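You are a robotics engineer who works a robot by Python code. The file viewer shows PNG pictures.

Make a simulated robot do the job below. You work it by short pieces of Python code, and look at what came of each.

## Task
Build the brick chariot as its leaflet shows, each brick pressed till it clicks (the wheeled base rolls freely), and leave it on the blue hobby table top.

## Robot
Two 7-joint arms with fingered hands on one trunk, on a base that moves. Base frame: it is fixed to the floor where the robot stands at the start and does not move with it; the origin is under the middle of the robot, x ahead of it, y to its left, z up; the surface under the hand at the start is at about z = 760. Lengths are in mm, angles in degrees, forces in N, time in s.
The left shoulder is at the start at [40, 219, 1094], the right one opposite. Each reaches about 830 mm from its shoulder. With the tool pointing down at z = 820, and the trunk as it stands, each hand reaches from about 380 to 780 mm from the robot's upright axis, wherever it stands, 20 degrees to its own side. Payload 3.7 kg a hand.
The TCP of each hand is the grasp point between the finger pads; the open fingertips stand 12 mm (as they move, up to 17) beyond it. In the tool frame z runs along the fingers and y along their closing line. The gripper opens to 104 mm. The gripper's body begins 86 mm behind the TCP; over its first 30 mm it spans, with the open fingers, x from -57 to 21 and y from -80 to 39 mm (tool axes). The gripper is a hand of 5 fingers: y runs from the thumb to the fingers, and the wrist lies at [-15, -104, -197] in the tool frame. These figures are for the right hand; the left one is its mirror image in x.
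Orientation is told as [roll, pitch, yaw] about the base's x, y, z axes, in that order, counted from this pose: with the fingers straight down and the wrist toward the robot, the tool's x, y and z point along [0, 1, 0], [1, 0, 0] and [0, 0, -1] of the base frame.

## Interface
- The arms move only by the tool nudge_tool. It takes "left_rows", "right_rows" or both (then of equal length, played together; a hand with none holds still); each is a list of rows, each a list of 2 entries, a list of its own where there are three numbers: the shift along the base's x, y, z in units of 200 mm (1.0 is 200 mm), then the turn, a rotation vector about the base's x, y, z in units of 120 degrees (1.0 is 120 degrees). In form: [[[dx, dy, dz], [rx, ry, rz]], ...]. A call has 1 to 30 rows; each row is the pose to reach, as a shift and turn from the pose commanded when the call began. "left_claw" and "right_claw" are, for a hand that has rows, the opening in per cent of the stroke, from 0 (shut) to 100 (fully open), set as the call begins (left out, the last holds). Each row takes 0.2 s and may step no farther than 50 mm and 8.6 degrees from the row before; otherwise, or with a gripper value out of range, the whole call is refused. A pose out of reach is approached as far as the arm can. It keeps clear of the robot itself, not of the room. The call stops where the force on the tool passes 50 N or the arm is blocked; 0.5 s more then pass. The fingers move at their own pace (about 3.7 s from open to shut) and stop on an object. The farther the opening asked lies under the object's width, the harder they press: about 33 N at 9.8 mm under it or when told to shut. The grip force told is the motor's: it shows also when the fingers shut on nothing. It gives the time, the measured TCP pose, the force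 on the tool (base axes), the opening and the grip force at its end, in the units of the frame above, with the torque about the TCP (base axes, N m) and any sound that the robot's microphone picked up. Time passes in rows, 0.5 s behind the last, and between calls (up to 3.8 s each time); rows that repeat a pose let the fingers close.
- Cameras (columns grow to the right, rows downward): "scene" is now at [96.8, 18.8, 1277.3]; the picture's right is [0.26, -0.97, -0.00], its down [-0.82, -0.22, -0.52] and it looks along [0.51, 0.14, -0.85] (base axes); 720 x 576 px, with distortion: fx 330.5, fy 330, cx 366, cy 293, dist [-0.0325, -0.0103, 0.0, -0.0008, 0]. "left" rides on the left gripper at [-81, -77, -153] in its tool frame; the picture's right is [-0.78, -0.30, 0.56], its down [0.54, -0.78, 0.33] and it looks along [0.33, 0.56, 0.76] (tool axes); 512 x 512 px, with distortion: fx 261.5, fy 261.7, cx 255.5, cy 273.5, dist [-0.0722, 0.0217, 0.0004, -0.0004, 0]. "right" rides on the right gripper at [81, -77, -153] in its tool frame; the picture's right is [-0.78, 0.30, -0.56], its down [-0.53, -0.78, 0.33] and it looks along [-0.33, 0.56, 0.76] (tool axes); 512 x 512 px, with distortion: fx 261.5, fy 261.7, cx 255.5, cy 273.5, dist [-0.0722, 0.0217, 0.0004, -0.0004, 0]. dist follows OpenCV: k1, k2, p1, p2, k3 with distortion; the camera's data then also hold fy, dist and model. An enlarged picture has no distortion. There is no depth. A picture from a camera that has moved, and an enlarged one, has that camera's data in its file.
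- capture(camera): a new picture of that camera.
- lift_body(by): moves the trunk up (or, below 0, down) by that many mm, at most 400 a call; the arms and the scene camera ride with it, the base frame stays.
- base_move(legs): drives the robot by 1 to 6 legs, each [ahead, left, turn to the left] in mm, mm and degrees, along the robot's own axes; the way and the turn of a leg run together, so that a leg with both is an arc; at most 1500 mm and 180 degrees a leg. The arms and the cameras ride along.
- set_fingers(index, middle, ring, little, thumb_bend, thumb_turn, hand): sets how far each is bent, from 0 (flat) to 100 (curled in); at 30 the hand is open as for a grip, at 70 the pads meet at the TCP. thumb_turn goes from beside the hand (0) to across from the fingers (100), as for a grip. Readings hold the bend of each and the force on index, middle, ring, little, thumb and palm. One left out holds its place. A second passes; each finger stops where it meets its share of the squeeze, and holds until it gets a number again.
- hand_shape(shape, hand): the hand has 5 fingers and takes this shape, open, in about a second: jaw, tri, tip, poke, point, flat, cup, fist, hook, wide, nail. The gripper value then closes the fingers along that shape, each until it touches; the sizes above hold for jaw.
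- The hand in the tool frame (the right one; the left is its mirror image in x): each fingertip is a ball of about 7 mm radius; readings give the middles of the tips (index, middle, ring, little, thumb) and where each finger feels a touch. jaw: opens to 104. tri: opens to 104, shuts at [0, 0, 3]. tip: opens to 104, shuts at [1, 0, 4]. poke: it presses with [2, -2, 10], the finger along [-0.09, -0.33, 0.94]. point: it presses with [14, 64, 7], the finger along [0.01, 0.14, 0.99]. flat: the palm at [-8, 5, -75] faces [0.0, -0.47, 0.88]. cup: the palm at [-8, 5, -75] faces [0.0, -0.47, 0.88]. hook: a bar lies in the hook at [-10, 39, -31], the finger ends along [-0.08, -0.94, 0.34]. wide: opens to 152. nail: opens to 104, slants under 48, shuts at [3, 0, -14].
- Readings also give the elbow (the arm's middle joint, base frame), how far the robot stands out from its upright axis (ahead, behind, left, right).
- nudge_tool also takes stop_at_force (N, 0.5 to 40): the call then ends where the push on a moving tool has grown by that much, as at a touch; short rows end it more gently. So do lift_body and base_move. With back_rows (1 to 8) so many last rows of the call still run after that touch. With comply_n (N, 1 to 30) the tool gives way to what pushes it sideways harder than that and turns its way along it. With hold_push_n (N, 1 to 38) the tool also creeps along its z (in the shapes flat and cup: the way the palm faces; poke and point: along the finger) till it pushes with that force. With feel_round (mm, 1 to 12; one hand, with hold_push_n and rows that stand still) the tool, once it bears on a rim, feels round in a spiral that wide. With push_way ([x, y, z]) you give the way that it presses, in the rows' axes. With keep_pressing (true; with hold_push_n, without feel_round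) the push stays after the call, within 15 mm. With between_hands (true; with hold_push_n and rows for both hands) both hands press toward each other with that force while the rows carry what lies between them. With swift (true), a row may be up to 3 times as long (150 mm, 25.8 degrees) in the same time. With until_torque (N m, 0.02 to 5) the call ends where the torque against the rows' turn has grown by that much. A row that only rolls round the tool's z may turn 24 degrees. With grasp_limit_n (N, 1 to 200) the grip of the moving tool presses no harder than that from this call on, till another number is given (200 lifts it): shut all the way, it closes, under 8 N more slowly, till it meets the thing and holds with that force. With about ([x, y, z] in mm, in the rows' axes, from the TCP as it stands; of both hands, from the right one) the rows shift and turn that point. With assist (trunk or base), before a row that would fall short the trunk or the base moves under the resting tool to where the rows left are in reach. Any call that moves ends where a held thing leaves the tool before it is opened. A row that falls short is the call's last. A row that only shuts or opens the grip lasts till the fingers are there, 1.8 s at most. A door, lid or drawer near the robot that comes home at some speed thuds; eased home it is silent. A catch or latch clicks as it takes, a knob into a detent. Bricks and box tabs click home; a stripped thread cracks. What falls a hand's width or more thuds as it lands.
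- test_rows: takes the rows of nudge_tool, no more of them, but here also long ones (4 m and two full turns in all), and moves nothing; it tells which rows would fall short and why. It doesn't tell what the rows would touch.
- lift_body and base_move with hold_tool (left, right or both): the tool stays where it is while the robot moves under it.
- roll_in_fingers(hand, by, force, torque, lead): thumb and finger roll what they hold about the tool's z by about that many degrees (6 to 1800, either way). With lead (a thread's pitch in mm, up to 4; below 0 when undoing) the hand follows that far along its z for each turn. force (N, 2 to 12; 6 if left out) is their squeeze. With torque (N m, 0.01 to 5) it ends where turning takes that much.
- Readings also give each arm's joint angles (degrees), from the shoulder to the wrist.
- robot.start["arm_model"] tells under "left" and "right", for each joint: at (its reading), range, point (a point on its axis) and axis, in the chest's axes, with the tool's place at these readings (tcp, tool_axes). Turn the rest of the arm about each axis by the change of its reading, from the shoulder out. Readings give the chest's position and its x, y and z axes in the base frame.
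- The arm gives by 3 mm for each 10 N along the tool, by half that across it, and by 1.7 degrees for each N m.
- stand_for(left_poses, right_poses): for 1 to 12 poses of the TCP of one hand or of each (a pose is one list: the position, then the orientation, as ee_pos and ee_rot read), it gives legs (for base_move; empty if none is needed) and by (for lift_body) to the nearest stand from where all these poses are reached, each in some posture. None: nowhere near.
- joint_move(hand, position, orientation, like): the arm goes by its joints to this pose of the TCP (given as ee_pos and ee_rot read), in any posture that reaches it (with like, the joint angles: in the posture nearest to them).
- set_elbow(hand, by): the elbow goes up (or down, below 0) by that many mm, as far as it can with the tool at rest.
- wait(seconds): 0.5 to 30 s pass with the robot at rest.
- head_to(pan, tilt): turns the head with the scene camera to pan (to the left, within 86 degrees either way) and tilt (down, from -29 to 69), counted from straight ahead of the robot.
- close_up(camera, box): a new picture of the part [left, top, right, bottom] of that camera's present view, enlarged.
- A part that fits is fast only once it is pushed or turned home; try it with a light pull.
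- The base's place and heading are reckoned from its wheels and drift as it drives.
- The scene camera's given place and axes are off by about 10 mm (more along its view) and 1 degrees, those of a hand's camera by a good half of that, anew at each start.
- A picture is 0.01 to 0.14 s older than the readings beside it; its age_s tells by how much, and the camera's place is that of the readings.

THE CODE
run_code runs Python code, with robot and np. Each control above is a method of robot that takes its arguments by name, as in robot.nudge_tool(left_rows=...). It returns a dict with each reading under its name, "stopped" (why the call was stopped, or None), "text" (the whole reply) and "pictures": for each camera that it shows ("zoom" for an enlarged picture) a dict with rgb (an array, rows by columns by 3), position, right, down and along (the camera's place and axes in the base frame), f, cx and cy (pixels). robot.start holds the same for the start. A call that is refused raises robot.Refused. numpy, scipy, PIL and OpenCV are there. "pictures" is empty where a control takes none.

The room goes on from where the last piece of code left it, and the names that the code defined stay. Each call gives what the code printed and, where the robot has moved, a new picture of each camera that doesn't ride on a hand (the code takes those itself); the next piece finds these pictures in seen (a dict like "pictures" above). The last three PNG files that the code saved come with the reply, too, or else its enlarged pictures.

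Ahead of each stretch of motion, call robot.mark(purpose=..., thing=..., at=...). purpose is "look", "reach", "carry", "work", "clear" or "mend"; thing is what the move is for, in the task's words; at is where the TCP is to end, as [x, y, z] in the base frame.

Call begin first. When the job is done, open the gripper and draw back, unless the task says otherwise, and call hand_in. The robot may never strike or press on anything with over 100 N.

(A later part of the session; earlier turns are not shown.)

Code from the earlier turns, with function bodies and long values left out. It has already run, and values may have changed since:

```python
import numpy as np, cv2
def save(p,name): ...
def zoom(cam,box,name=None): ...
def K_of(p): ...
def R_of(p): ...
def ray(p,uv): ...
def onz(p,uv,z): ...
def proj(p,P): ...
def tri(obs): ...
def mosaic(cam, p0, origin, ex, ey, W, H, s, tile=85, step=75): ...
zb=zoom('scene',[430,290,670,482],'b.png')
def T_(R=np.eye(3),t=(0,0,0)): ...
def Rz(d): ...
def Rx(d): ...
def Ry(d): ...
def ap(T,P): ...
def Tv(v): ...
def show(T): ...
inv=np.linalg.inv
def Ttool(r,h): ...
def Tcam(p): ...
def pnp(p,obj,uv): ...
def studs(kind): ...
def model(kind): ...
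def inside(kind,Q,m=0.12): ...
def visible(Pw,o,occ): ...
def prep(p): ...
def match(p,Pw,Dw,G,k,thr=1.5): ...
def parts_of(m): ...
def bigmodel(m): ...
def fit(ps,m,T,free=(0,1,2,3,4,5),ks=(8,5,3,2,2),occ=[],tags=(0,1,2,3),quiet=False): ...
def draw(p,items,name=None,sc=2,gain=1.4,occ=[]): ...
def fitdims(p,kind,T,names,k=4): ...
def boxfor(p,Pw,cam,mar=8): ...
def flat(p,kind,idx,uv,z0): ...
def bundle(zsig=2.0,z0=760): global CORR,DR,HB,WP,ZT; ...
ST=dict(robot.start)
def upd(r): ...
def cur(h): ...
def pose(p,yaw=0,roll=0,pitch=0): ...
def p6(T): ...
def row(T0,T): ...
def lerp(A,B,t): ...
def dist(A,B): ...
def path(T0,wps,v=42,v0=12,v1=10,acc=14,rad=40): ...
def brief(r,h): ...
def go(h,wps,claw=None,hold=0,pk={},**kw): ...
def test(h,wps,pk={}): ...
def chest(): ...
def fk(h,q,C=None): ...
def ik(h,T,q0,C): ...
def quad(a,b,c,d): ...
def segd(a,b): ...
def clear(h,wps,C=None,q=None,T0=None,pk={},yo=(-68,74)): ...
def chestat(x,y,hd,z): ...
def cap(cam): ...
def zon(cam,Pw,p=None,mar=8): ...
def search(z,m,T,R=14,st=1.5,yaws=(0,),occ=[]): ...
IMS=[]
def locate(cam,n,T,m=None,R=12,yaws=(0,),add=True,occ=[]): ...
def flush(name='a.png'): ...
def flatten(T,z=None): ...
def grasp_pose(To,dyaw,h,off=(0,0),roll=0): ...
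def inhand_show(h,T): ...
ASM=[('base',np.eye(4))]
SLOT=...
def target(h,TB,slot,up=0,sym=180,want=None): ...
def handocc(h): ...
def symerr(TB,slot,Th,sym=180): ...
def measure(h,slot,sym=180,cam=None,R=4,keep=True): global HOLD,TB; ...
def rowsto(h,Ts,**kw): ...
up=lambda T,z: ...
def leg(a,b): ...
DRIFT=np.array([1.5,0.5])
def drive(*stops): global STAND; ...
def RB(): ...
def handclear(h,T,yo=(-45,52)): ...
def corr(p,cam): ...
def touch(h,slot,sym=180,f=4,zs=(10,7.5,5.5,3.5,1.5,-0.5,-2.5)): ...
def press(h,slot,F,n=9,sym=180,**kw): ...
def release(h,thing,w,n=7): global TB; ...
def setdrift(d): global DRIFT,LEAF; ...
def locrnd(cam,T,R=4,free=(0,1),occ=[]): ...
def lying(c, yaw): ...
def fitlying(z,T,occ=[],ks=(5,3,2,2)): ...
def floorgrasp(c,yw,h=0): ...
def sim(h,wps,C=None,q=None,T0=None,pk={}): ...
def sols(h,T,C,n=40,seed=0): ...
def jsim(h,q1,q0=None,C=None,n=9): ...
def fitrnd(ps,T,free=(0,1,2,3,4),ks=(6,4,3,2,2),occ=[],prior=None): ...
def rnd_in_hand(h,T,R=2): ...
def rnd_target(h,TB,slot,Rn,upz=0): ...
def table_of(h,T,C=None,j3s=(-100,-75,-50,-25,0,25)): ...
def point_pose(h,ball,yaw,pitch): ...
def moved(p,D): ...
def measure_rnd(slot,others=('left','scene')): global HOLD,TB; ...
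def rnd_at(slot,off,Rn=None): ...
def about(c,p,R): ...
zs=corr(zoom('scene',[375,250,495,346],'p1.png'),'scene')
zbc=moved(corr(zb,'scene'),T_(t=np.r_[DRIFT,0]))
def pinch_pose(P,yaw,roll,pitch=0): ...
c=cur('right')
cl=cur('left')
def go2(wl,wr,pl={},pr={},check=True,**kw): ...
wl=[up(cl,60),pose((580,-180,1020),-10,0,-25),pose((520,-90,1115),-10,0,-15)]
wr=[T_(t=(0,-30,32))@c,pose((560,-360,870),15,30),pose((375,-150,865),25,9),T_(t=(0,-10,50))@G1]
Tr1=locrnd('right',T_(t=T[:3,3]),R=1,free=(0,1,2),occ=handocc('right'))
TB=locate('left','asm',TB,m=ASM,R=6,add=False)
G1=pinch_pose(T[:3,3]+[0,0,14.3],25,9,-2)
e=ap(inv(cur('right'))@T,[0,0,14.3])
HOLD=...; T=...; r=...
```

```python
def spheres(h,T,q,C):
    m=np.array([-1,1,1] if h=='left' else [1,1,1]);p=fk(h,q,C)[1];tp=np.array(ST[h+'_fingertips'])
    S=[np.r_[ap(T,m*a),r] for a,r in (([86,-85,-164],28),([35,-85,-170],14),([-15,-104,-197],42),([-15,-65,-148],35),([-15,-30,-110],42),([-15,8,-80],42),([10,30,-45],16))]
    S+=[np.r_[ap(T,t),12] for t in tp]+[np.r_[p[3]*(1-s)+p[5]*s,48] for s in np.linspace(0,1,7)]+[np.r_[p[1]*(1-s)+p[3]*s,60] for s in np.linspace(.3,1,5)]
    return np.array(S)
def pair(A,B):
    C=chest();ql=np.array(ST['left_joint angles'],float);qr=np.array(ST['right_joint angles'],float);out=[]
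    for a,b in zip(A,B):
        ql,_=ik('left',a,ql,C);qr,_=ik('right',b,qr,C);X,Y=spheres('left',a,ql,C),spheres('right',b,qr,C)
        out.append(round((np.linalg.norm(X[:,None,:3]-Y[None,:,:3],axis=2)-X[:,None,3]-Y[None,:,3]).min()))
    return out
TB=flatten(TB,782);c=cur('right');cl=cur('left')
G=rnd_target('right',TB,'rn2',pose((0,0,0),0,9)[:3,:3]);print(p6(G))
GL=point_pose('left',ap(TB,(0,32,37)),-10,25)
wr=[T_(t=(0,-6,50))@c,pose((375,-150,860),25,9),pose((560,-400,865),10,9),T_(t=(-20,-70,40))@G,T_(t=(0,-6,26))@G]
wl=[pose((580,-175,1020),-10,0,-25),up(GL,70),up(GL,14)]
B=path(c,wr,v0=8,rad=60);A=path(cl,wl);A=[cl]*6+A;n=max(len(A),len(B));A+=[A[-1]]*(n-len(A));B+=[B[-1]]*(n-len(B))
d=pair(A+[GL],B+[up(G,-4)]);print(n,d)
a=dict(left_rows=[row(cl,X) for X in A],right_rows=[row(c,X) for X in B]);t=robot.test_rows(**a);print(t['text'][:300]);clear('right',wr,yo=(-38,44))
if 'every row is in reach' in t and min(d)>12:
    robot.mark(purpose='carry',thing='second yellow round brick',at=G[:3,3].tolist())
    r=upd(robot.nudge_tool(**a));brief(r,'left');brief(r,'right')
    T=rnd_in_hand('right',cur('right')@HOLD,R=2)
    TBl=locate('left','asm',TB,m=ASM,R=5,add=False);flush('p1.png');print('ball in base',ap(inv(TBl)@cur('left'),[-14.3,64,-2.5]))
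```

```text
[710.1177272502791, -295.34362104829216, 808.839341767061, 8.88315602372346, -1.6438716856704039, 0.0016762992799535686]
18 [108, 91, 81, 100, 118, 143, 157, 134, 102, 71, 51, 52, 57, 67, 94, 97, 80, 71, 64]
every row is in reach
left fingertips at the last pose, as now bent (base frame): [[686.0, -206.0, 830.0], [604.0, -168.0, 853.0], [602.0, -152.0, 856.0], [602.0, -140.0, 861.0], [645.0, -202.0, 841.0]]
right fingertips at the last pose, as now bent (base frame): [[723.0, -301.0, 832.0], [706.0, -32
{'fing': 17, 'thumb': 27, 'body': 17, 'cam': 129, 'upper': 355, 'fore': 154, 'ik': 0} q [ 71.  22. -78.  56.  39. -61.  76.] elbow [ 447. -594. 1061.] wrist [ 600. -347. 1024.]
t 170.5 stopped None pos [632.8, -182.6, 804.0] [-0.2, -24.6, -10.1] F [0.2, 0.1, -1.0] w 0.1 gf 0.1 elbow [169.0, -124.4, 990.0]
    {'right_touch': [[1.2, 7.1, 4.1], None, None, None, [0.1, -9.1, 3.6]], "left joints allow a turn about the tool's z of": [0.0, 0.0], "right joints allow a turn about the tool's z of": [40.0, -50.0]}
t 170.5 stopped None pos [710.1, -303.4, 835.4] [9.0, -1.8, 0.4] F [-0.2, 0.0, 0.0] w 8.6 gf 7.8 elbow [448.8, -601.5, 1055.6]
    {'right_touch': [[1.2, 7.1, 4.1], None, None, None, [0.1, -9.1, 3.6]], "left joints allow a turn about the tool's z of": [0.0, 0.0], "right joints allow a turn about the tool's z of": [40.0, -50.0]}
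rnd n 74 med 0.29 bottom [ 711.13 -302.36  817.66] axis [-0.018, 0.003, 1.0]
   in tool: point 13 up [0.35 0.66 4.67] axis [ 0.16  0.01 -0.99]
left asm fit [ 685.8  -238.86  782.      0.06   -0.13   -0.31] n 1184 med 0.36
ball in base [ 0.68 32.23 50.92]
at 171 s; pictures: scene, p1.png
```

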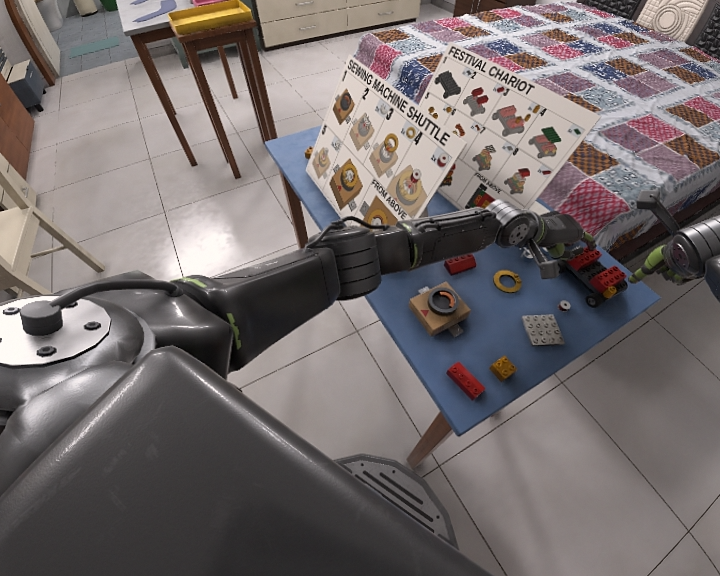

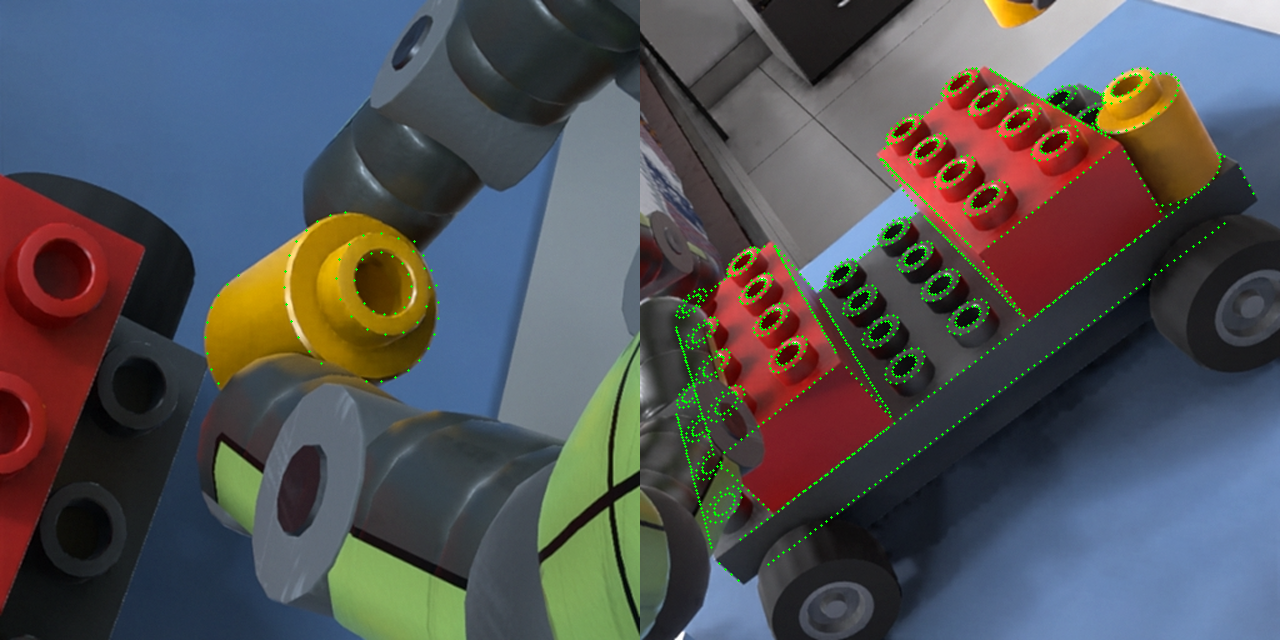

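```python
GL=point_pose('left',ap(TBl,(0,32,37)),-10,25)
robot.mark(purpose='work',thing='wheeled base, held down',at=GL[:3,3].tolist())
r=rowsto('left',[up(GL,z) for z in (10,6,3,0.5,-1.5,-3.5,-5)],stop_at_force=2.5)
r=rowsto('left',[cur('left')]*3,hold_push_n=6,push_way=[0,0,-1],keep_pressing=True)
robot.mark(purpose='carry',thing='second yellow round brick',at=G[:3,3].tolist())
E=measure_rnd('rn2',others=('left',));IMS.clear()
assert abs(E[0,3])<5 and -12<E[1,3]<-2 and np.degrees(abs(E[:2,2])).max()<2.5
r=go('right',[rnd_at('rn2',(0,-4,15)),rnd_at('rn2',(0,-1.8,8))],pk=dict(v=7,v0=6,v1=3,acc=2,rad=3))
E=measure_rnd('rn2',others=('left','scene'));flush('p1.png')
```

```text
t 172.3 stopped stopped in row 6 (left hand): the force on the tool changed by as much as was asked; the commanded pose now lies on the row's line, as far along as the tool got pos [633.0, -183.1, 791.3] [0.2, -25.4, -9.6] F [-1.2, 0.7, 1.9] w 0.1 gf 0.0 elbow [169.3, -131.4, 985.0]
    {'left_touch': [[-16.3, 66.3, 4.8], None, None, None, None], 'right_touch': [[0.3, 7.0, 3.4], None, None, None, [1.0, -7.8, 3.1]], "left joints allow a turn about the tool's z of": [0.0, 0.0], 'stopped in row 6 (left hand)': "the force on the tool changed by as much as was asked; the commanded pose now lies on the row's line, as far along as the tool got"}
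t 173.4 stopped None pos [633.2, -184.3, 788.6] [0.0, -25.8, -9.7] F [-0.5, 0.2, 3.6] w 0.1 gf 0.1 elbow [168.7, -131.5, 986.9]
    {'left_mean force': [-0.6, -0.05, 3.05], 'left_still pressing with': 6, 'left_touch': [[-18.5, 68.8, 4.0], None, None, None, None], 'right_mean force': [0.0, -0.04, 0.16], 'right_touch': [[0.5, 7.0, 3.4], None, None, None, [0.6, -8.0, 3.1]], "left joints allow a turn about the tool's z of": [0.0, 0.0]}
rnd n 76 med 0.34 bottom [ 710.74 -302.87  818.09] axis [-0.01, 0.004, 1.0]
   in tool: point 13 up [0.08 0.67 4.5 ] axis [ 0.16  0.02 -0.99]
right asm fit [ 685.81 -240.81  781.9     0.14   -0.06   -0.38] n 1359 med 0.32
  one view [ 1.38 -5.79 26.72]
left asm fit [ 687.18 -240.26  781.62    0.04   -0.12   -0.29] n 1156 med 0.36
rnd n 119 med 0.35 bottom [ 709.95 -302.36  818.26] axis [0.021, -0.013, 1.0]
  round vs slot [ 0.59 -5.3  26.89] tilt deg [ 1.26 -0.61]
t 174.8 stopped None pos [709.5, -298.2, 816.5] [9.0, -1.9, 0.4] F [-0.3, 0.3, 0.7] w 9.0 gf 8.0 elbow [442.4, -589.3, 1048.7]
    {'left_still pressing with': 6, 'left_touch': [[-17.2, 66.9, 5.7], None, None, None, None], 'right_touch': [[1.1, 6.3, 3.4], None, None, None, [1.1, -8.3, 3.1]], "right joints allow a turn about the tool's z of": [40.0, -40.0]}
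rnd n 74 med 0.27 bottom [ 709.75 -297.04  798.86] axis [0.021, -0.014, 1.0]
   in tool: point 13 up [0.27 0.38 4.56] axis [ 0.14  0.05 -0.99]
right asm fit [ 686.13 -239.07  781.24    0.14   -0.05   -0.4 ] n 1300 med 0.31
  one view [ 0.04 -1.75  8.14]
left asm fit [ 686.37 -238.67  783.05   -0.03   -0.04   -0.26] n 1134 med 0.38
scene asm fit [ 685.99 -237.93  782.08    0.06    0.1    -0.22] n 1285 med 0.25
rnd n 111 med 0.39 bottom [ 709.77 -297.05  798.8 ] axis [0.022, -0.015, 1.0]
  round vs slot [ 0.06 -1.76  8.07] tilt deg [ 1.29 -0.7 ]
at 175 s; pictures: scene
```

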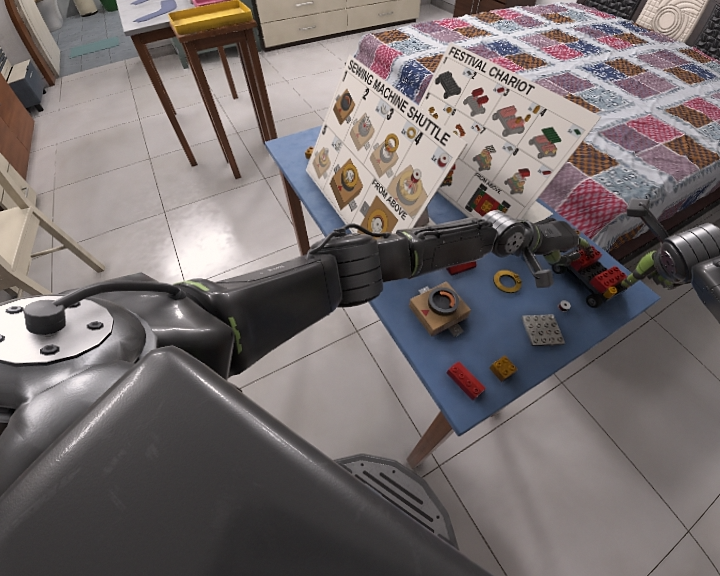

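View /workdir/runs/start0/p1.png

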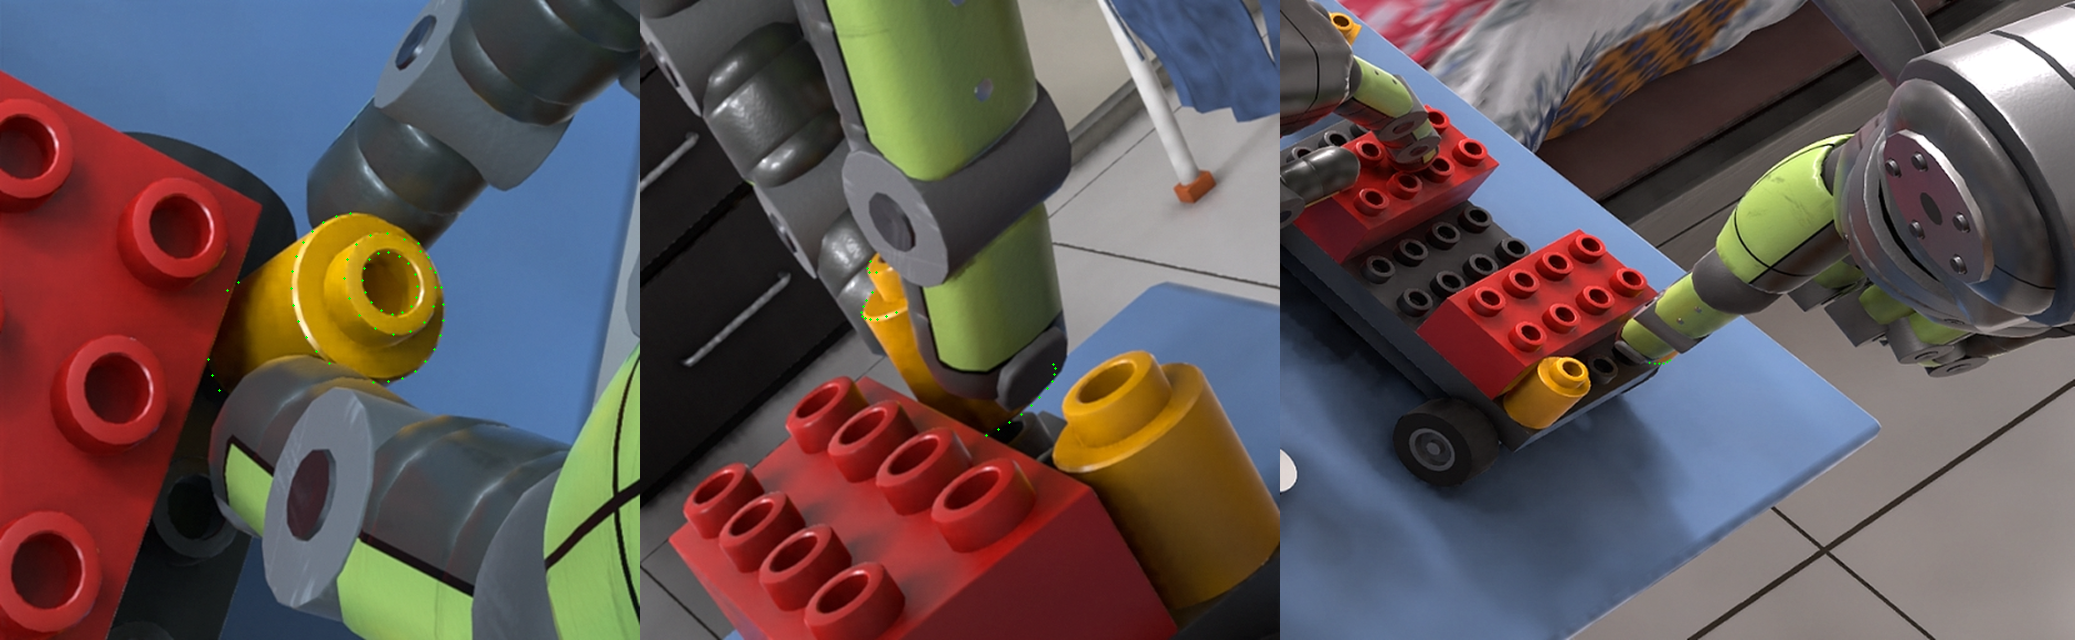

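```python
robot.mark(purpose='work',thing='second yellow round brick',at=rnd_at('rn2',(0,0,0))[:3,3].tolist())
Rn=Ry(-0.6)@cur('right')[:3,:3]
r=rowsto('right',[rnd_at('rn2',(0,-0.2,z),Rn) for z in (7,5.5,4,2.5,1)],stop_at_force=3);print(r['right_finger forces'])
E=measure_rnd('rn2',others=('left',));flush('p1.png')
```

```text
t 176.6 stopped stopped in row 5 (right hand): the force on the tool changed by as much as was asked; the commanded pose now lies on the row's line, as far along as the tool got pos [709.2, -296.8, 811.7] [9.3, -2.4, 0.5] F [-0.9, -0.4, 1.2] w 9.2 gf 7.9 elbow [442.9, -589.2, 1046.7]
    {'left_still pressing with': 6, 'left_touch': [[-18.4, 67.3, 4.0], None, None, None, None], 'right_touch': [[1.0, 6.5, 4.4], None, None, None, [1.0, -7.2, 2.6]], "right joints allow a turn about the tool's z of": [40.0, -40.0], 'stopped in row 5 (right hand)': "the force on the tool changed by as much as was asked; the commanded pose now lies on the row's line, as far along as the tool got"}
[7.5, 0.0, 0.1, 0.0, 8.6, 0.0]
rnd n 69 med 0.31 bottom [ 709.28 -295.29  794.32] axis [0.024, -0.034, 0.999]
   in tool: point 13 up [0.37 0.22 4.32] axis [ 0.13  0.07 -0.99]
right asm fit [ 685.99 -239.19  781.98    0.27    0.1    -0.28] n 1260 med 0.30
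  one view [-0.47  0.07  3.05]
left asm fit [ 686.41 -238.36  783.02    0.05   -0.12   -0.17] n 1114 med 0.39
rnd n 87 med 0.38 bottom [ 709.51 -295.35  794.02] axis [0.02, -0.036, 0.999]
  round vs slot [-0.23  0.01  2.75] tilt deg [ 1.04 -1.77]
at 177 s; pictures: scene, p1.png
```

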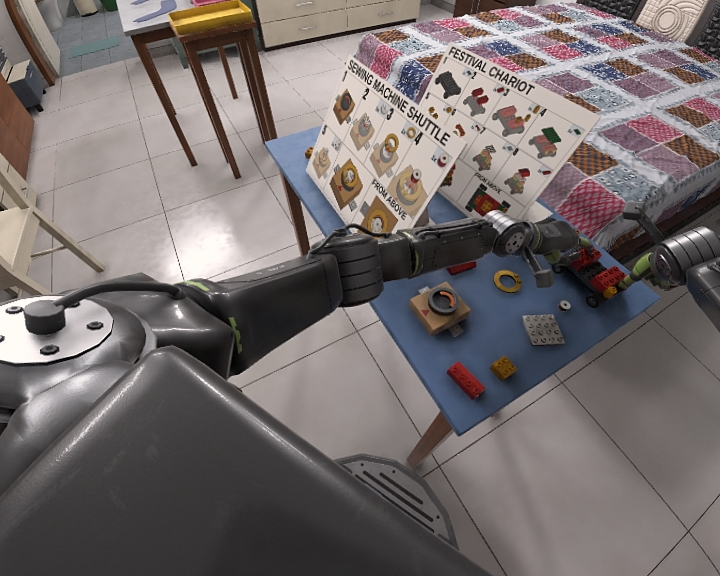

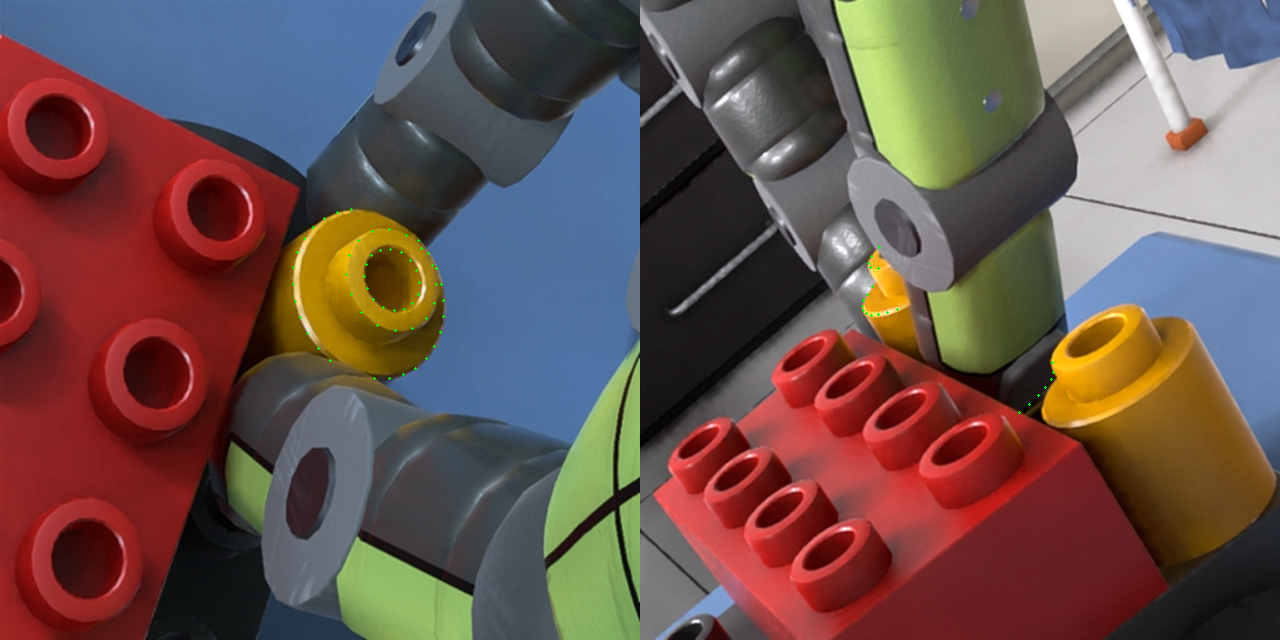

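```python
c=cur('right');c2=T_(t=(-0.1,0.6,0))@c
r=rowsto('right',[c2]*8,hold_push_n=11,push_way=[0,0,-1],grasp_limit_n=10,right_claw=0);print(r['right_finger forces'],r['left_force'])
E=measure_rnd('rn2',others=('left',));flush('p1.png')
```

```text
t 178.7 stopped None pos [710.8, -295.1, 808.5] [9.4, -2.4, 0.4] F [-1.7, -1.4, 11.2] w 9.2 gf 9.9 elbow [439.0, -587.3, 1044.3]
    {'left_mean force': [0.99, 0.72, 5.42], 'left_still pressing with': 6, 'left_touch': [[-17.8, 67.7, 4.7], None, None, None, None], 'right_mean force': [-2.06, -0.6, 9.35], 'right_touch': [[2.1, 7.0, 4.0], None, None, None, [-0.8, -10.7, 5.8]], "right joints allow a turn about the tool's z of": [30.0, -40.0], 'heard': 'click'}
[10.1, 0.1, 0.1, 0.0, 18.2, 0.0] [0.2, 0.3, 5.6]
rnd n 77 med 0.48 bottom [ 710.71 -292.86  791.97] axis [0.017, -0.042, 0.999]
   in tool: point 13 up [1.12 0.01 3.57] axis [ 0.12  0.06 -0.99]
right asm fit [ 687.4  -237.39  781.99    0.25    0.19   -0.34] n 1262 med 0.31
  one view [-0.39  0.72  0.7 ]
left asm fit [ 686.17 -237.73  782.9     0.07   -0.08   -0.18] n 1099 med 0.38
rnd n 84 med 0.41 bottom [ 710.82 -293.58  791.2 ] axis [0.028, -0.019, 0.999]
  round vs slot [-0.28 -0.01 -0.06] tilt deg [ 1.41 -0.81]
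at 179 s; pictures: scene, p1.png
```

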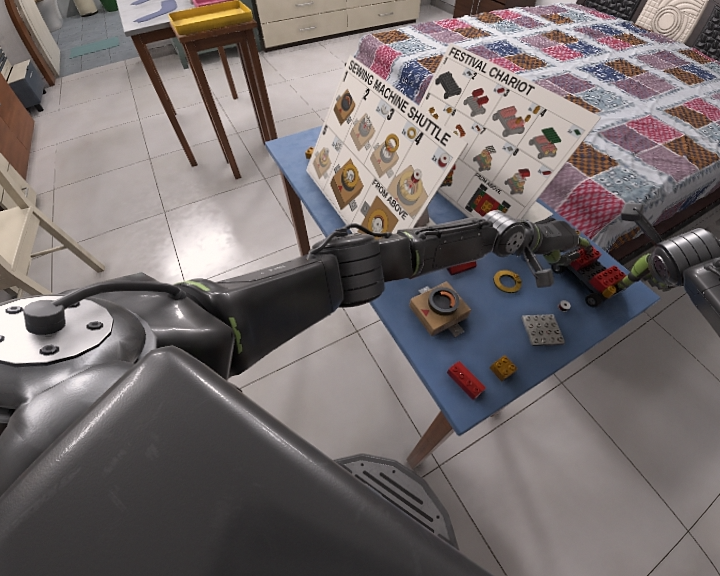

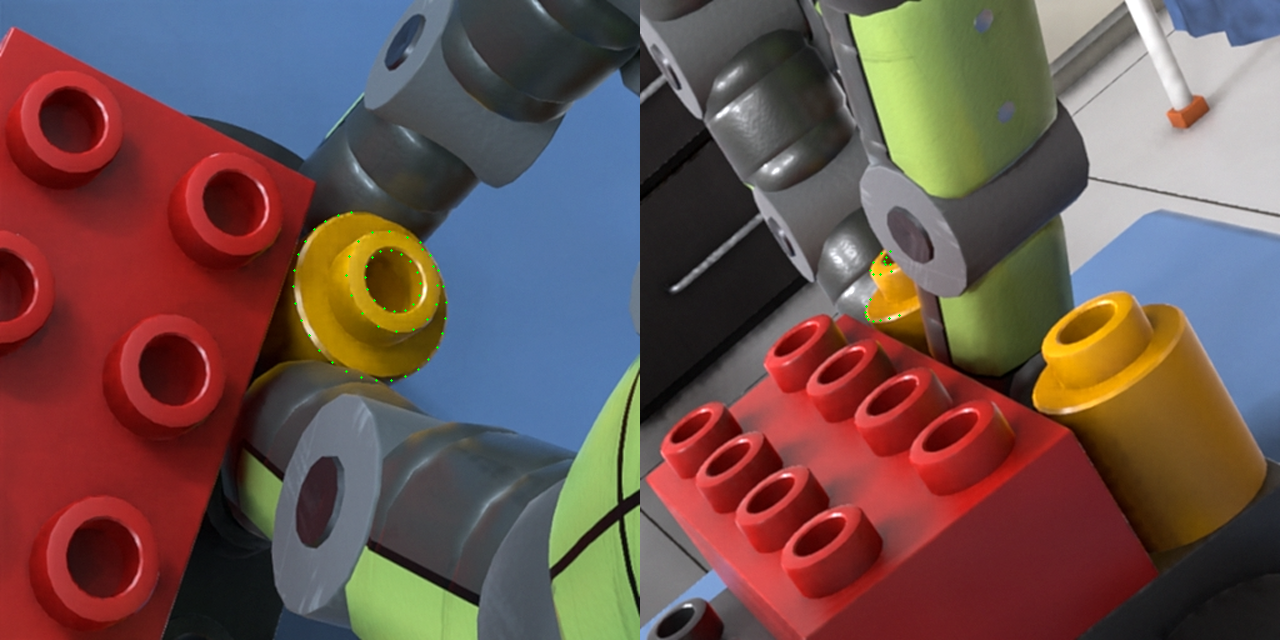

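```python
ASM.append(SLOT['rn2'])
c=cur('right');robot.mark(purpose='clear',thing='second yellow round brick',at=(c[:3,3]+[0,-30,50]).tolist())
r=rowsto('right',[c]*5,hold_push_n=1,push_way=[0,0,-1])
r=go('right',[],claw=25,hold=2);print(r['right_finger forces']);assert r['right_grip_width']>19
c=cur('right');cl=cur('left')
wr=[T_(t=(0,-10,16))@c,T_(t=(-15,-60,60))@c,RB()@pose((520,-215,950),0),RB()@pose((470,-225,1095),0)]
wl=[up(cl,60),pose((580,-175,1020),-5,0,-20),pose((520,-90,1100),15,0,0)]
B=path(c,wr,v0=6,acc=10);A=[cl]*4+path(cl,wl,v0=4,acc=8);n=max(len(A),len(B));A+=[A[-1]]*(n-len(A));B+=[B[-1]]*(n-len(B))
d=pair(A,B);print(n,d);clear('left',wl)
a=dict(left_rows=[row(cl,X) for X in A],right_rows=[row(c,X) for X in B]);t=robot.test_rows(**a);print(t['text'][:200])
assert 'every row is in reach' in t and min(d)>12
r=upd(robot.nudge_tool(**a));brief(r,'left');brief(r,'right')
TB=locate('scene','asm',TB,m=ASM,R=5,add=False);TB=locate('left','asm',TB,m=ASM,R=5,add=False);flush('p1.png')
```

```text
t 180.3 stopped None pos [709.4, -297.8, 809.6] [9.3, -2.5, 0.6] F [1.9, 0.9, 0.3] w 10.0 gf 10.0 elbow [439.7, -587.2, 1044.5]
    {'left_mean force': [-0.75, 0.55, 7.01], 'left_still pressing with': 6, 'left_touch': [[-18.0, 67.3, 5.4], None, None, None, None], 'right_mean force': [0.03, -0.62, 2.97], 'right_touch': [[1.6, 7.3, 3.8], None, None, None, [0.7, -8.4, 3.2]], "right joints allow a turn about the tool's z of": [40.0, -40.0]}
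t 181.8 stopped None pos [709.3, -297.7, 809.3] [9.3, -2.5, 0.5] F [0.1, -0.8, 0.9] w 26.2 gf 0.0 elbow [440.8, -589.2, 1044.9]
    {'left_mean force': [-0.39, -0.2, 6.2], 'left_still pressing with': 6, 'left_touch': [[-18.1, 66.3, 4.8], None, None, None, None], 'right_mean force': [0.38, -0.01, 0.54], "right joints allow a turn about the tool's z of": [40.0, -40.0]}
[0.0, 0.0, 0.0, 0.1, 0.0, 0.1]
18 [70, 79, 98, 126, 136, 132, 130, 130, 135, 136, 137, 131, 130, 136, 143, 152, 159, 163]
{'fing': 93, 'thumb': 90, 'body': 53, 'cam': 197, 'upper': 184, 'fore': 67, 'ik': 0} q [ 86.  16. -51.  69.  52. -90.  26.] elbow [ 171.  -51. 1144.] wrist [ 415. -103. 1297.]
every row is in reach
left fingertips at the last pose, as now bent (base frame): [[582.0, -87.0, 1095.0], [510.0, -81.0, 1153.0], [504.0, -67.0, 1158.0], [501.0, -56.0, 1163.0], [552.0, -98.0, 1122.0
t 185.9 stopped None pos [518.5, -89.9, 1097.3] [0.1, 0.8, 14.6] F [-0.5, 0.8, -1.2] w 0.1 gf 0.1 elbow [167.6, -47.6, 1148.1]
    {"left joints allow a turn about the tool's z of": [60.0, -80.0], "right joints allow a turn about the tool's z of": [140.0, -190.0]}
t 185.9 stopped None pos [523.3, -440.9, 1095.3] [-0.1, 0.1, 29.2] F [0.1, -0.7, -0.9] w 26.2 gf 0.1 elbow [440.5, -769.3, 1171.0]
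    {"left joints allow a turn about the tool's z of": [60.0, -80.0], "right joints allow a turn about the tool's z of": [140.0, -190.0]}
scene asm fit [ 684.9  -236.1   782.6    -0.02    0.08    0.69] n 1426 med 0.19
left asm fit [ 684.62 -236.6   781.52    0.14    0.03    0.66] n 1524 med 0.26
at 186 s; pictures: scene, p1.png
```

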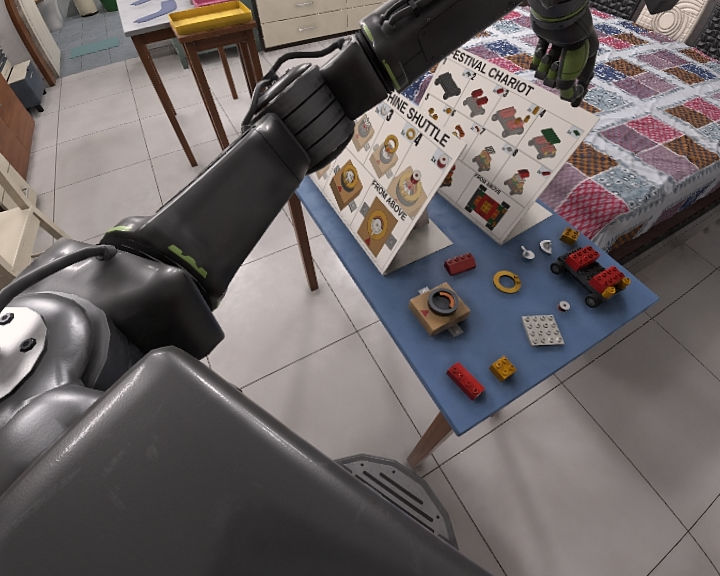

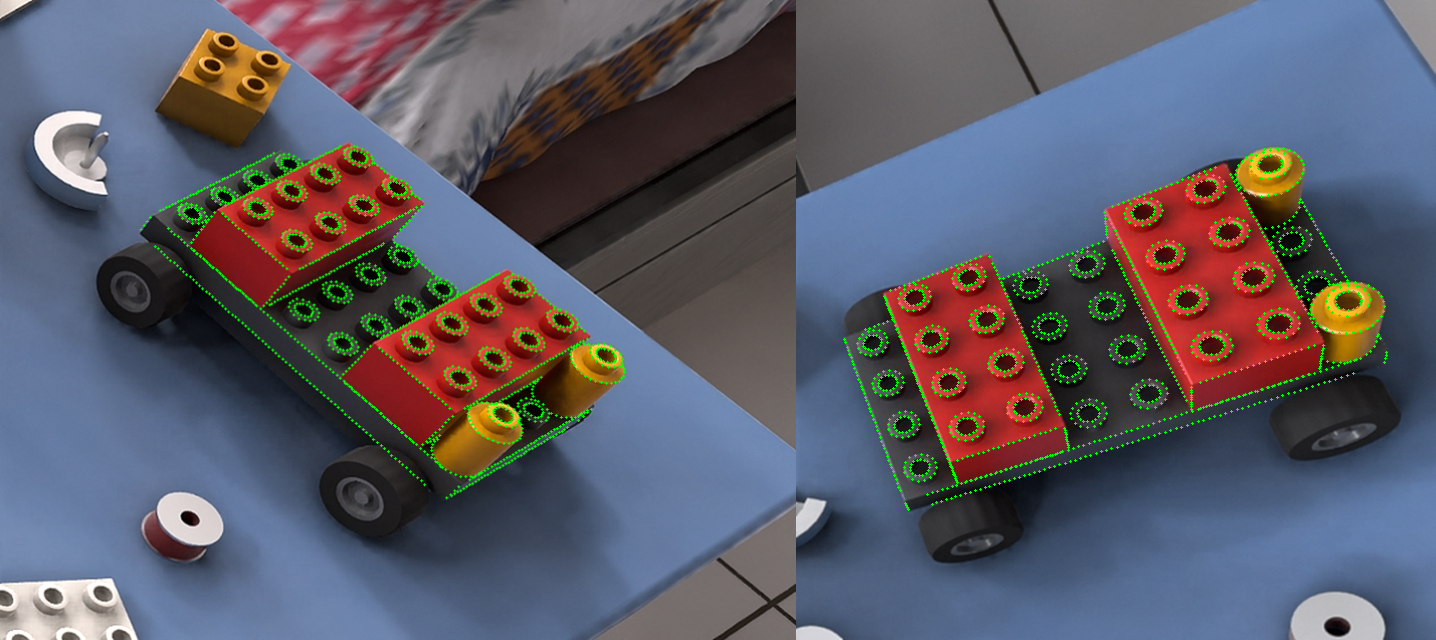

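```python
robot.mark(purpose='reach',thing='green plate',at=[704,467,773])
drive((-28,-330,12),(-15,260,-13))
r=upd(robot.hand_shape(shape='tri',hand='left'));brief(r,'left')
Ty3=locate('scene','y3',T_(t=np.r_[DRIFT,0])@WP['y3'],R=14,add=False);setdrift((Ty3[:3,3]-WP['y3'][:3,3])[:2]);print(DRIFT);flush('p1.png')
Tg=T_(t=np.r_[DRIFT,0])@WP['green'];G=grasp_pose(Tg,0,13,off=(0,0))
wp=[pose((640,500,1090),-20),T_(t=(0,25,150))@G,T_(t=(0,4,45))@G]
clear('left',wp+[G],yo=(-68,74),pk=dict(rad=60));t=test('left',wp+[up(G,-8)],pk=dict(rad=60))
```

```text
leg [ 21. 146.] -17.1 table leg clearance 32
leg [  8. 595.] -25 table leg clearance 36
t 190.5 None [-9.7, 263.6, -13.2] None
t 191.4 stopped None pos [631.9, 204.2, 1096.3] [0.0, 1.0, -27.8] F [-0.1, 0.4, 0.8] w 93.3 gf 0.0 elbow [397.2, 469.2, 1150.1]
scene y3 fit [339.79 462.64 761.69   0.02   0.02  39.68] n 236 med 0.24
[-2.73  0.69]
{'fing': 58, 'thumb': 87, 'body': 96, 'cam': 33, 'upper': 81, 'fore': 98, 'ik': 0} q [ 51.  39. -48.  58.  50. -49.  11.] elbow [ 326.  601. 1003.] wrist [601. 505. 970.]
17 rows: every row is in reach
left fingertips at the last pose, as now bent (base frame): [[753.0, 444.0, 762.0], [759.0, 461.0, 761.0], [698.0, 492.0, 820.0], [699.0, 504.0, 827.0], [642.0, 480.0, 763.0]]
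at 193 s; pictures: scene, p1.png
```

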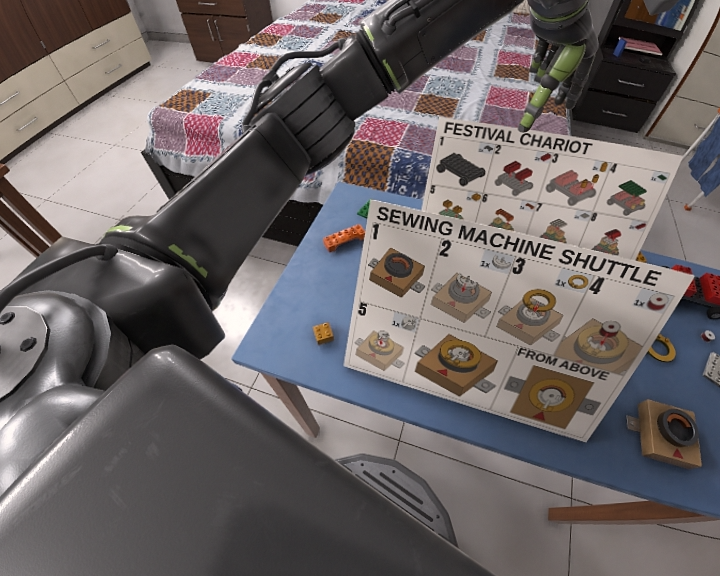

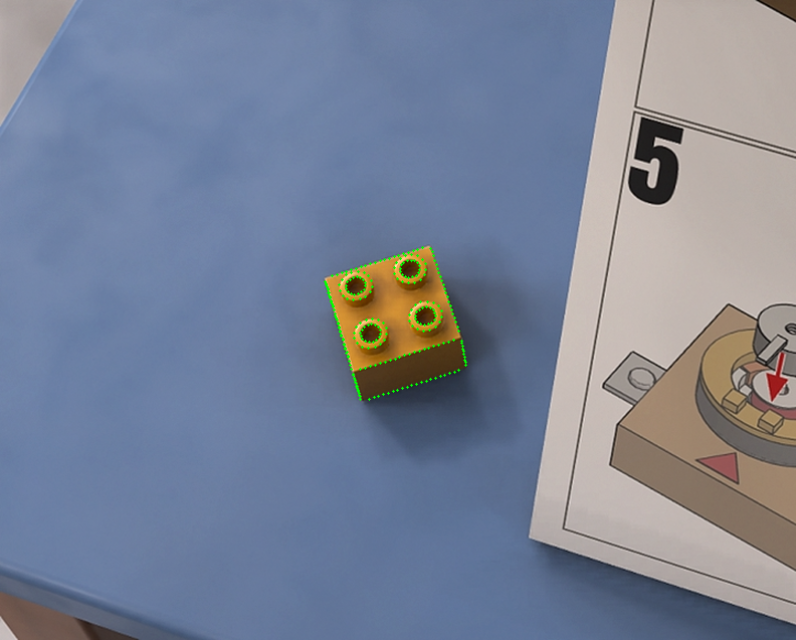

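```python
r=go('left',wp,claw=78,pk=dict(rad=60));print(r['left_fingertips'])
Tg=locate('left','green',Tg,R=6,add=False,occ=handocc('left'));print('in tool',inhand_show('left',Tg));flush('p1.png')
```

```text
t 198.9 stopped None pos [701.0, 470.5, 818.2] [0.1, -0.1, -13.6] F [0.1, -0.5, 0.2] w 78.4 gf 0.1 elbow [324.9, 614.3, 1016.1]
    {"left joints allow a turn about the tool's z of": [50.0, -90.0]}
[[-9.4, 46.4, 4.2], [9.2, 46.1, 3.5], [24.7, -7.6, -55.2], [36.2, -8.0, -63.1], [0.1, -46.8, 3.4]]
left green fit [699.29 469.59 759.6    0.33  -0.23 -13.47] n 910 med 0.24
in tool [ -1.55  -1.39 -58.6    0.24  -0.13   0.13]
at 199 s; pictures: scene, p1.png
```

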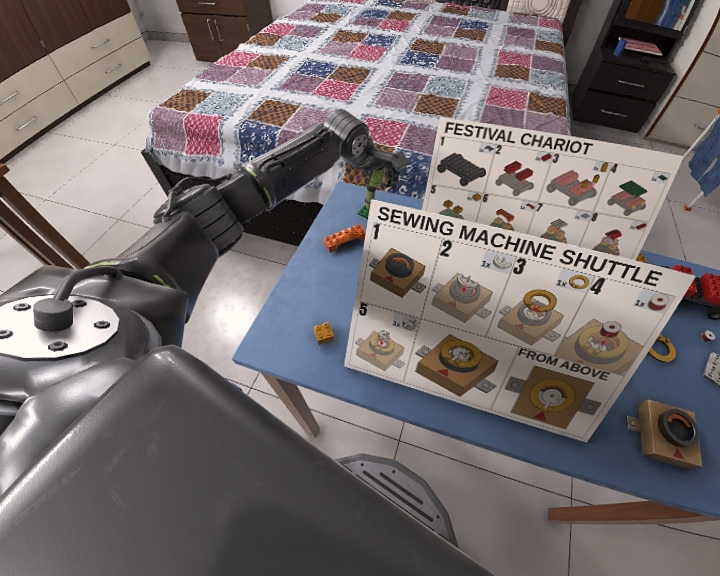

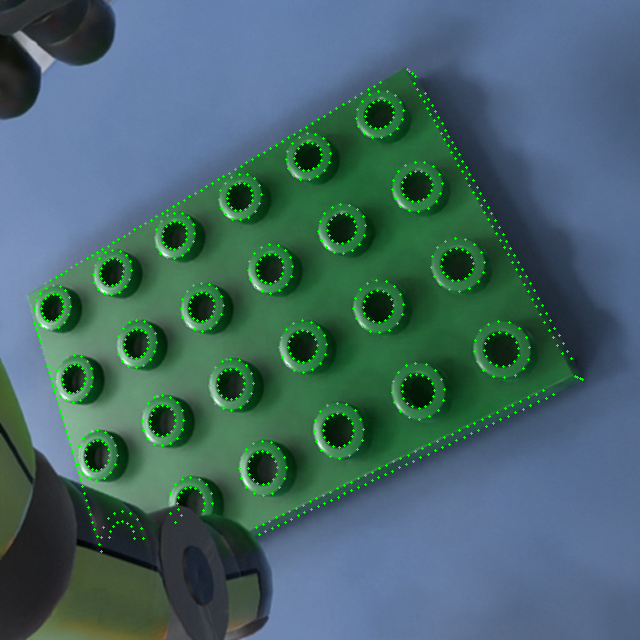

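```python
G=grasp_pose(Tg,0,12.5);G=about(G,G[:3,3],Rz(-13.5)@Ry(-0.7)@Rz(13.5))
r=go('left',[up(G,8)],pk=dict(v=16,v1=6,acc=6))
r=rowsto('left',[up(G,z) for z in (5,2.5,0.5,-1.5,-3)],stop_at_force=3)
Tg=locate('left','green',Tg,R=4,add=False,occ=handocc('left'));e=inhand_show('left',Tg);print('in tool',e,r['left_finger forces'])
if len(fit.M[0][2])>500 and abs(e[0])<3 and abs(e[1])<3 and e[2]>-14.5:
    r=rowsto('left',[cur('left')]*6,left_claw=45,grasp_limit_n=14,hold_push_n=3);print(r['left_finger forces'],r['left_fingertips'])
    T=locate('left','green',Tg,R=4,add=False,occ=handocc('left'));print('in tool',inhand_show('left',T));HOLD=inv(cur('left'))@T
flush('p1.png')
```

```text
t 199.9 stopped None pos [698.2, 470.0, 779.0] [-0.2, -0.5, -13.5] F [-0.2, 0.2, 1.3] w 78.4 gf 0.0 elbow [319.6, 607.7, 1000.4]
    {"left joints allow a turn about the tool's z of": [40.0, -90.0]}
t 201.7 stopped stopped in row 5 (left hand): the force on the tool changed by as much as was asked; the commanded pose now lies on the row's line, as far along as the tool got pos [700.3, 468.3, 771.0] [0.1, -0.7, -13.6] F [1.1, 0.2, 0.5] w 78.3 gf 0.1 elbow [320.6, 607.1, 1001.2]
    {'left_touch': [None, None, None, None, [-2.9, -53.8, 10.9]], "left joints allow a turn about the tool's z of": [40.0, -80.0], 'stopped in row 5 (left hand)': "the force on the tool changed by as much as was asked; the commanded pose now lies on the row's line, as far along as the tool got"}
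left green fit [700.14 468.99 758.89   0.29  -0.01 -13.42] n 745 med 0.24
in tool [ -0.47   0.61 -12.1    0.2    0.69   0.18] [0.0, 0.1, 0.1, 0.0, 1.2, 0.0]
t 203.5 stopped None pos [699.7, 469.0, 772.0] [0.0, -1.0, -13.5] F [0.1, 0.2, 3.6] w 58.4 gf 4.8 elbow [320.7, 604.3, 1001.0]
    {'left_mean force': [-0.2, 0.03, 2.74], 'left_touch': [[-9.2, 29.2, 6.4], [8.8, 29.9, 6.8], None, None, [-0.2, -34.3, 6.5]], 'right_mean force': [-0.15, -0.04, -0.01], "left joints allow a turn about the tool's z of": [40.0, -90.0]}
[2.3, 1.9, 0.1, 0.0, 4.5, 0.0] [[-8.3, 34.1, 4.2], [9.5, 34.7, 4.1], [25.8, -6.4, -58.9], [35.9, -8.3, -65.1], [0.1, -38.5, 3.5]]
left green fit [698.12 470.41 759.05   0.2   -0.17 -13.01] n 709 med 0.24
in tool [ -2.09   1.01 -12.91   0.21   0.83   0.49]
at 204 s; pictures: scene, p1.png
```

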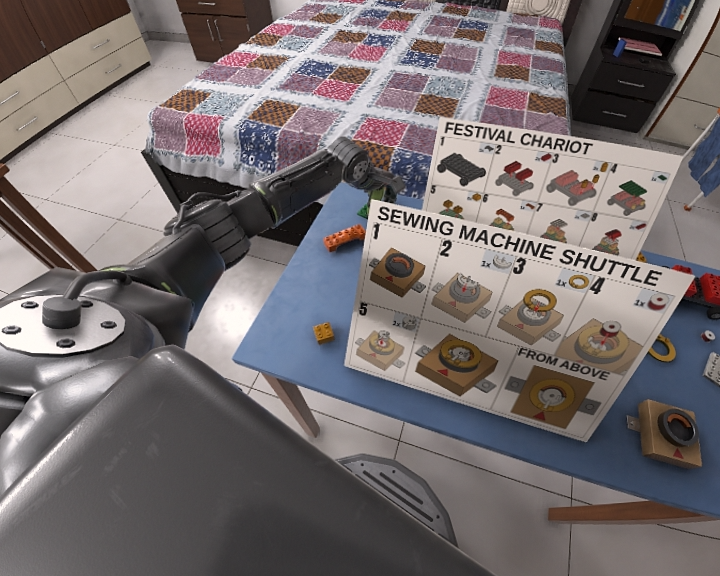

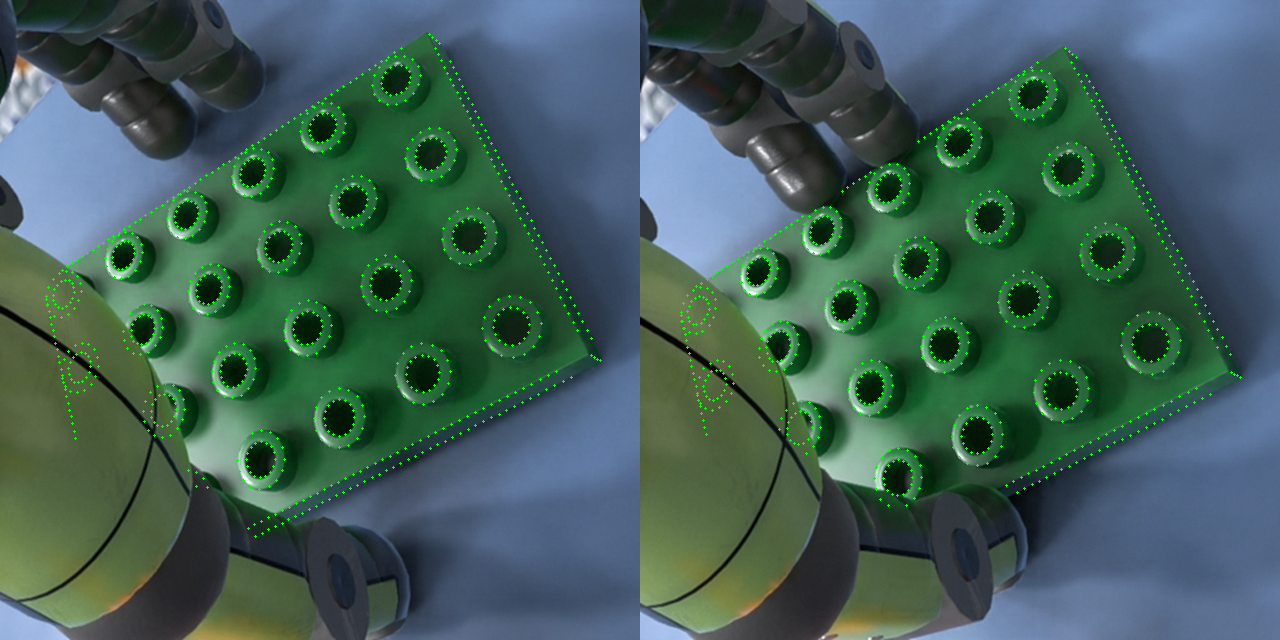

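```python
robot.mark(purpose='carry',thing='green plate',at=[685,-237,824])
def held(h,k,R=2):
    global HOLD
    T=locate(h,'held',cur(h)@HOLD,m=k,R=R,add=False,occ=handocc(h));e=inhand_show(h,T);print('   in tool',e,ST[h+'_finger forces']);HOLD=inv(cur(h))@T;return e
c=cur('left');r=rowsto('left',[up(c,z) for z in (4,10,18,26)])
held('left','green');r=upd(robot.wait(seconds=1.5));brief(r,'left');held('left','green');flush('p1.png')
```

```text
t 204.6 stopped stopped in row 4 (left hand): the held thing left the tool; the commanded pose is now the measured one pos [698.0, 467.5, 796.4] [0.0, -0.9, -13.5] F [0.7, 0.0, -0.5] w 45.1 gf 0.0 elbow [321.3, 614.2, 1007.7]
    {"left joints allow a turn about the tool's z of": [40.0, -90.0], 'stopped in row 4 (left hand)': 'the held thing left the tool; the commanded pose is now the measured one'}
left held fit [699.17 468.4  783.03   0.15   0.86 -12.82] n 256 med 0.54
   in tool [  0.72   1.15 -13.38   0.16   1.76   0.68] [0.0, 0.0, 0.0, 0.0, 0.0, 0.1]
t 206.1 stopped None pos [698.0, 467.6, 796.1] [0.0, -0.9, -13.5] F [0.3, 0.2, -0.1] w 45.4 gf 0.0 elbow [321.3, 614.2, 1007.7]
    {'left_mean force': [-0.09, -0.11, -0.05], 'right_mean force': [-0.15, 0.12, 0.11]}
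left held fit [699.55 468.81 782.19  -0.     1.58 -12.66] n 274 med 0.52
   in tool [  1.01   1.54 -13.93   0.01   2.48   0.84] [0.0, 0.0, 0.0, 0.0, 0.1, 0.0]
at 206 s; pictures: scene, p1.png
```

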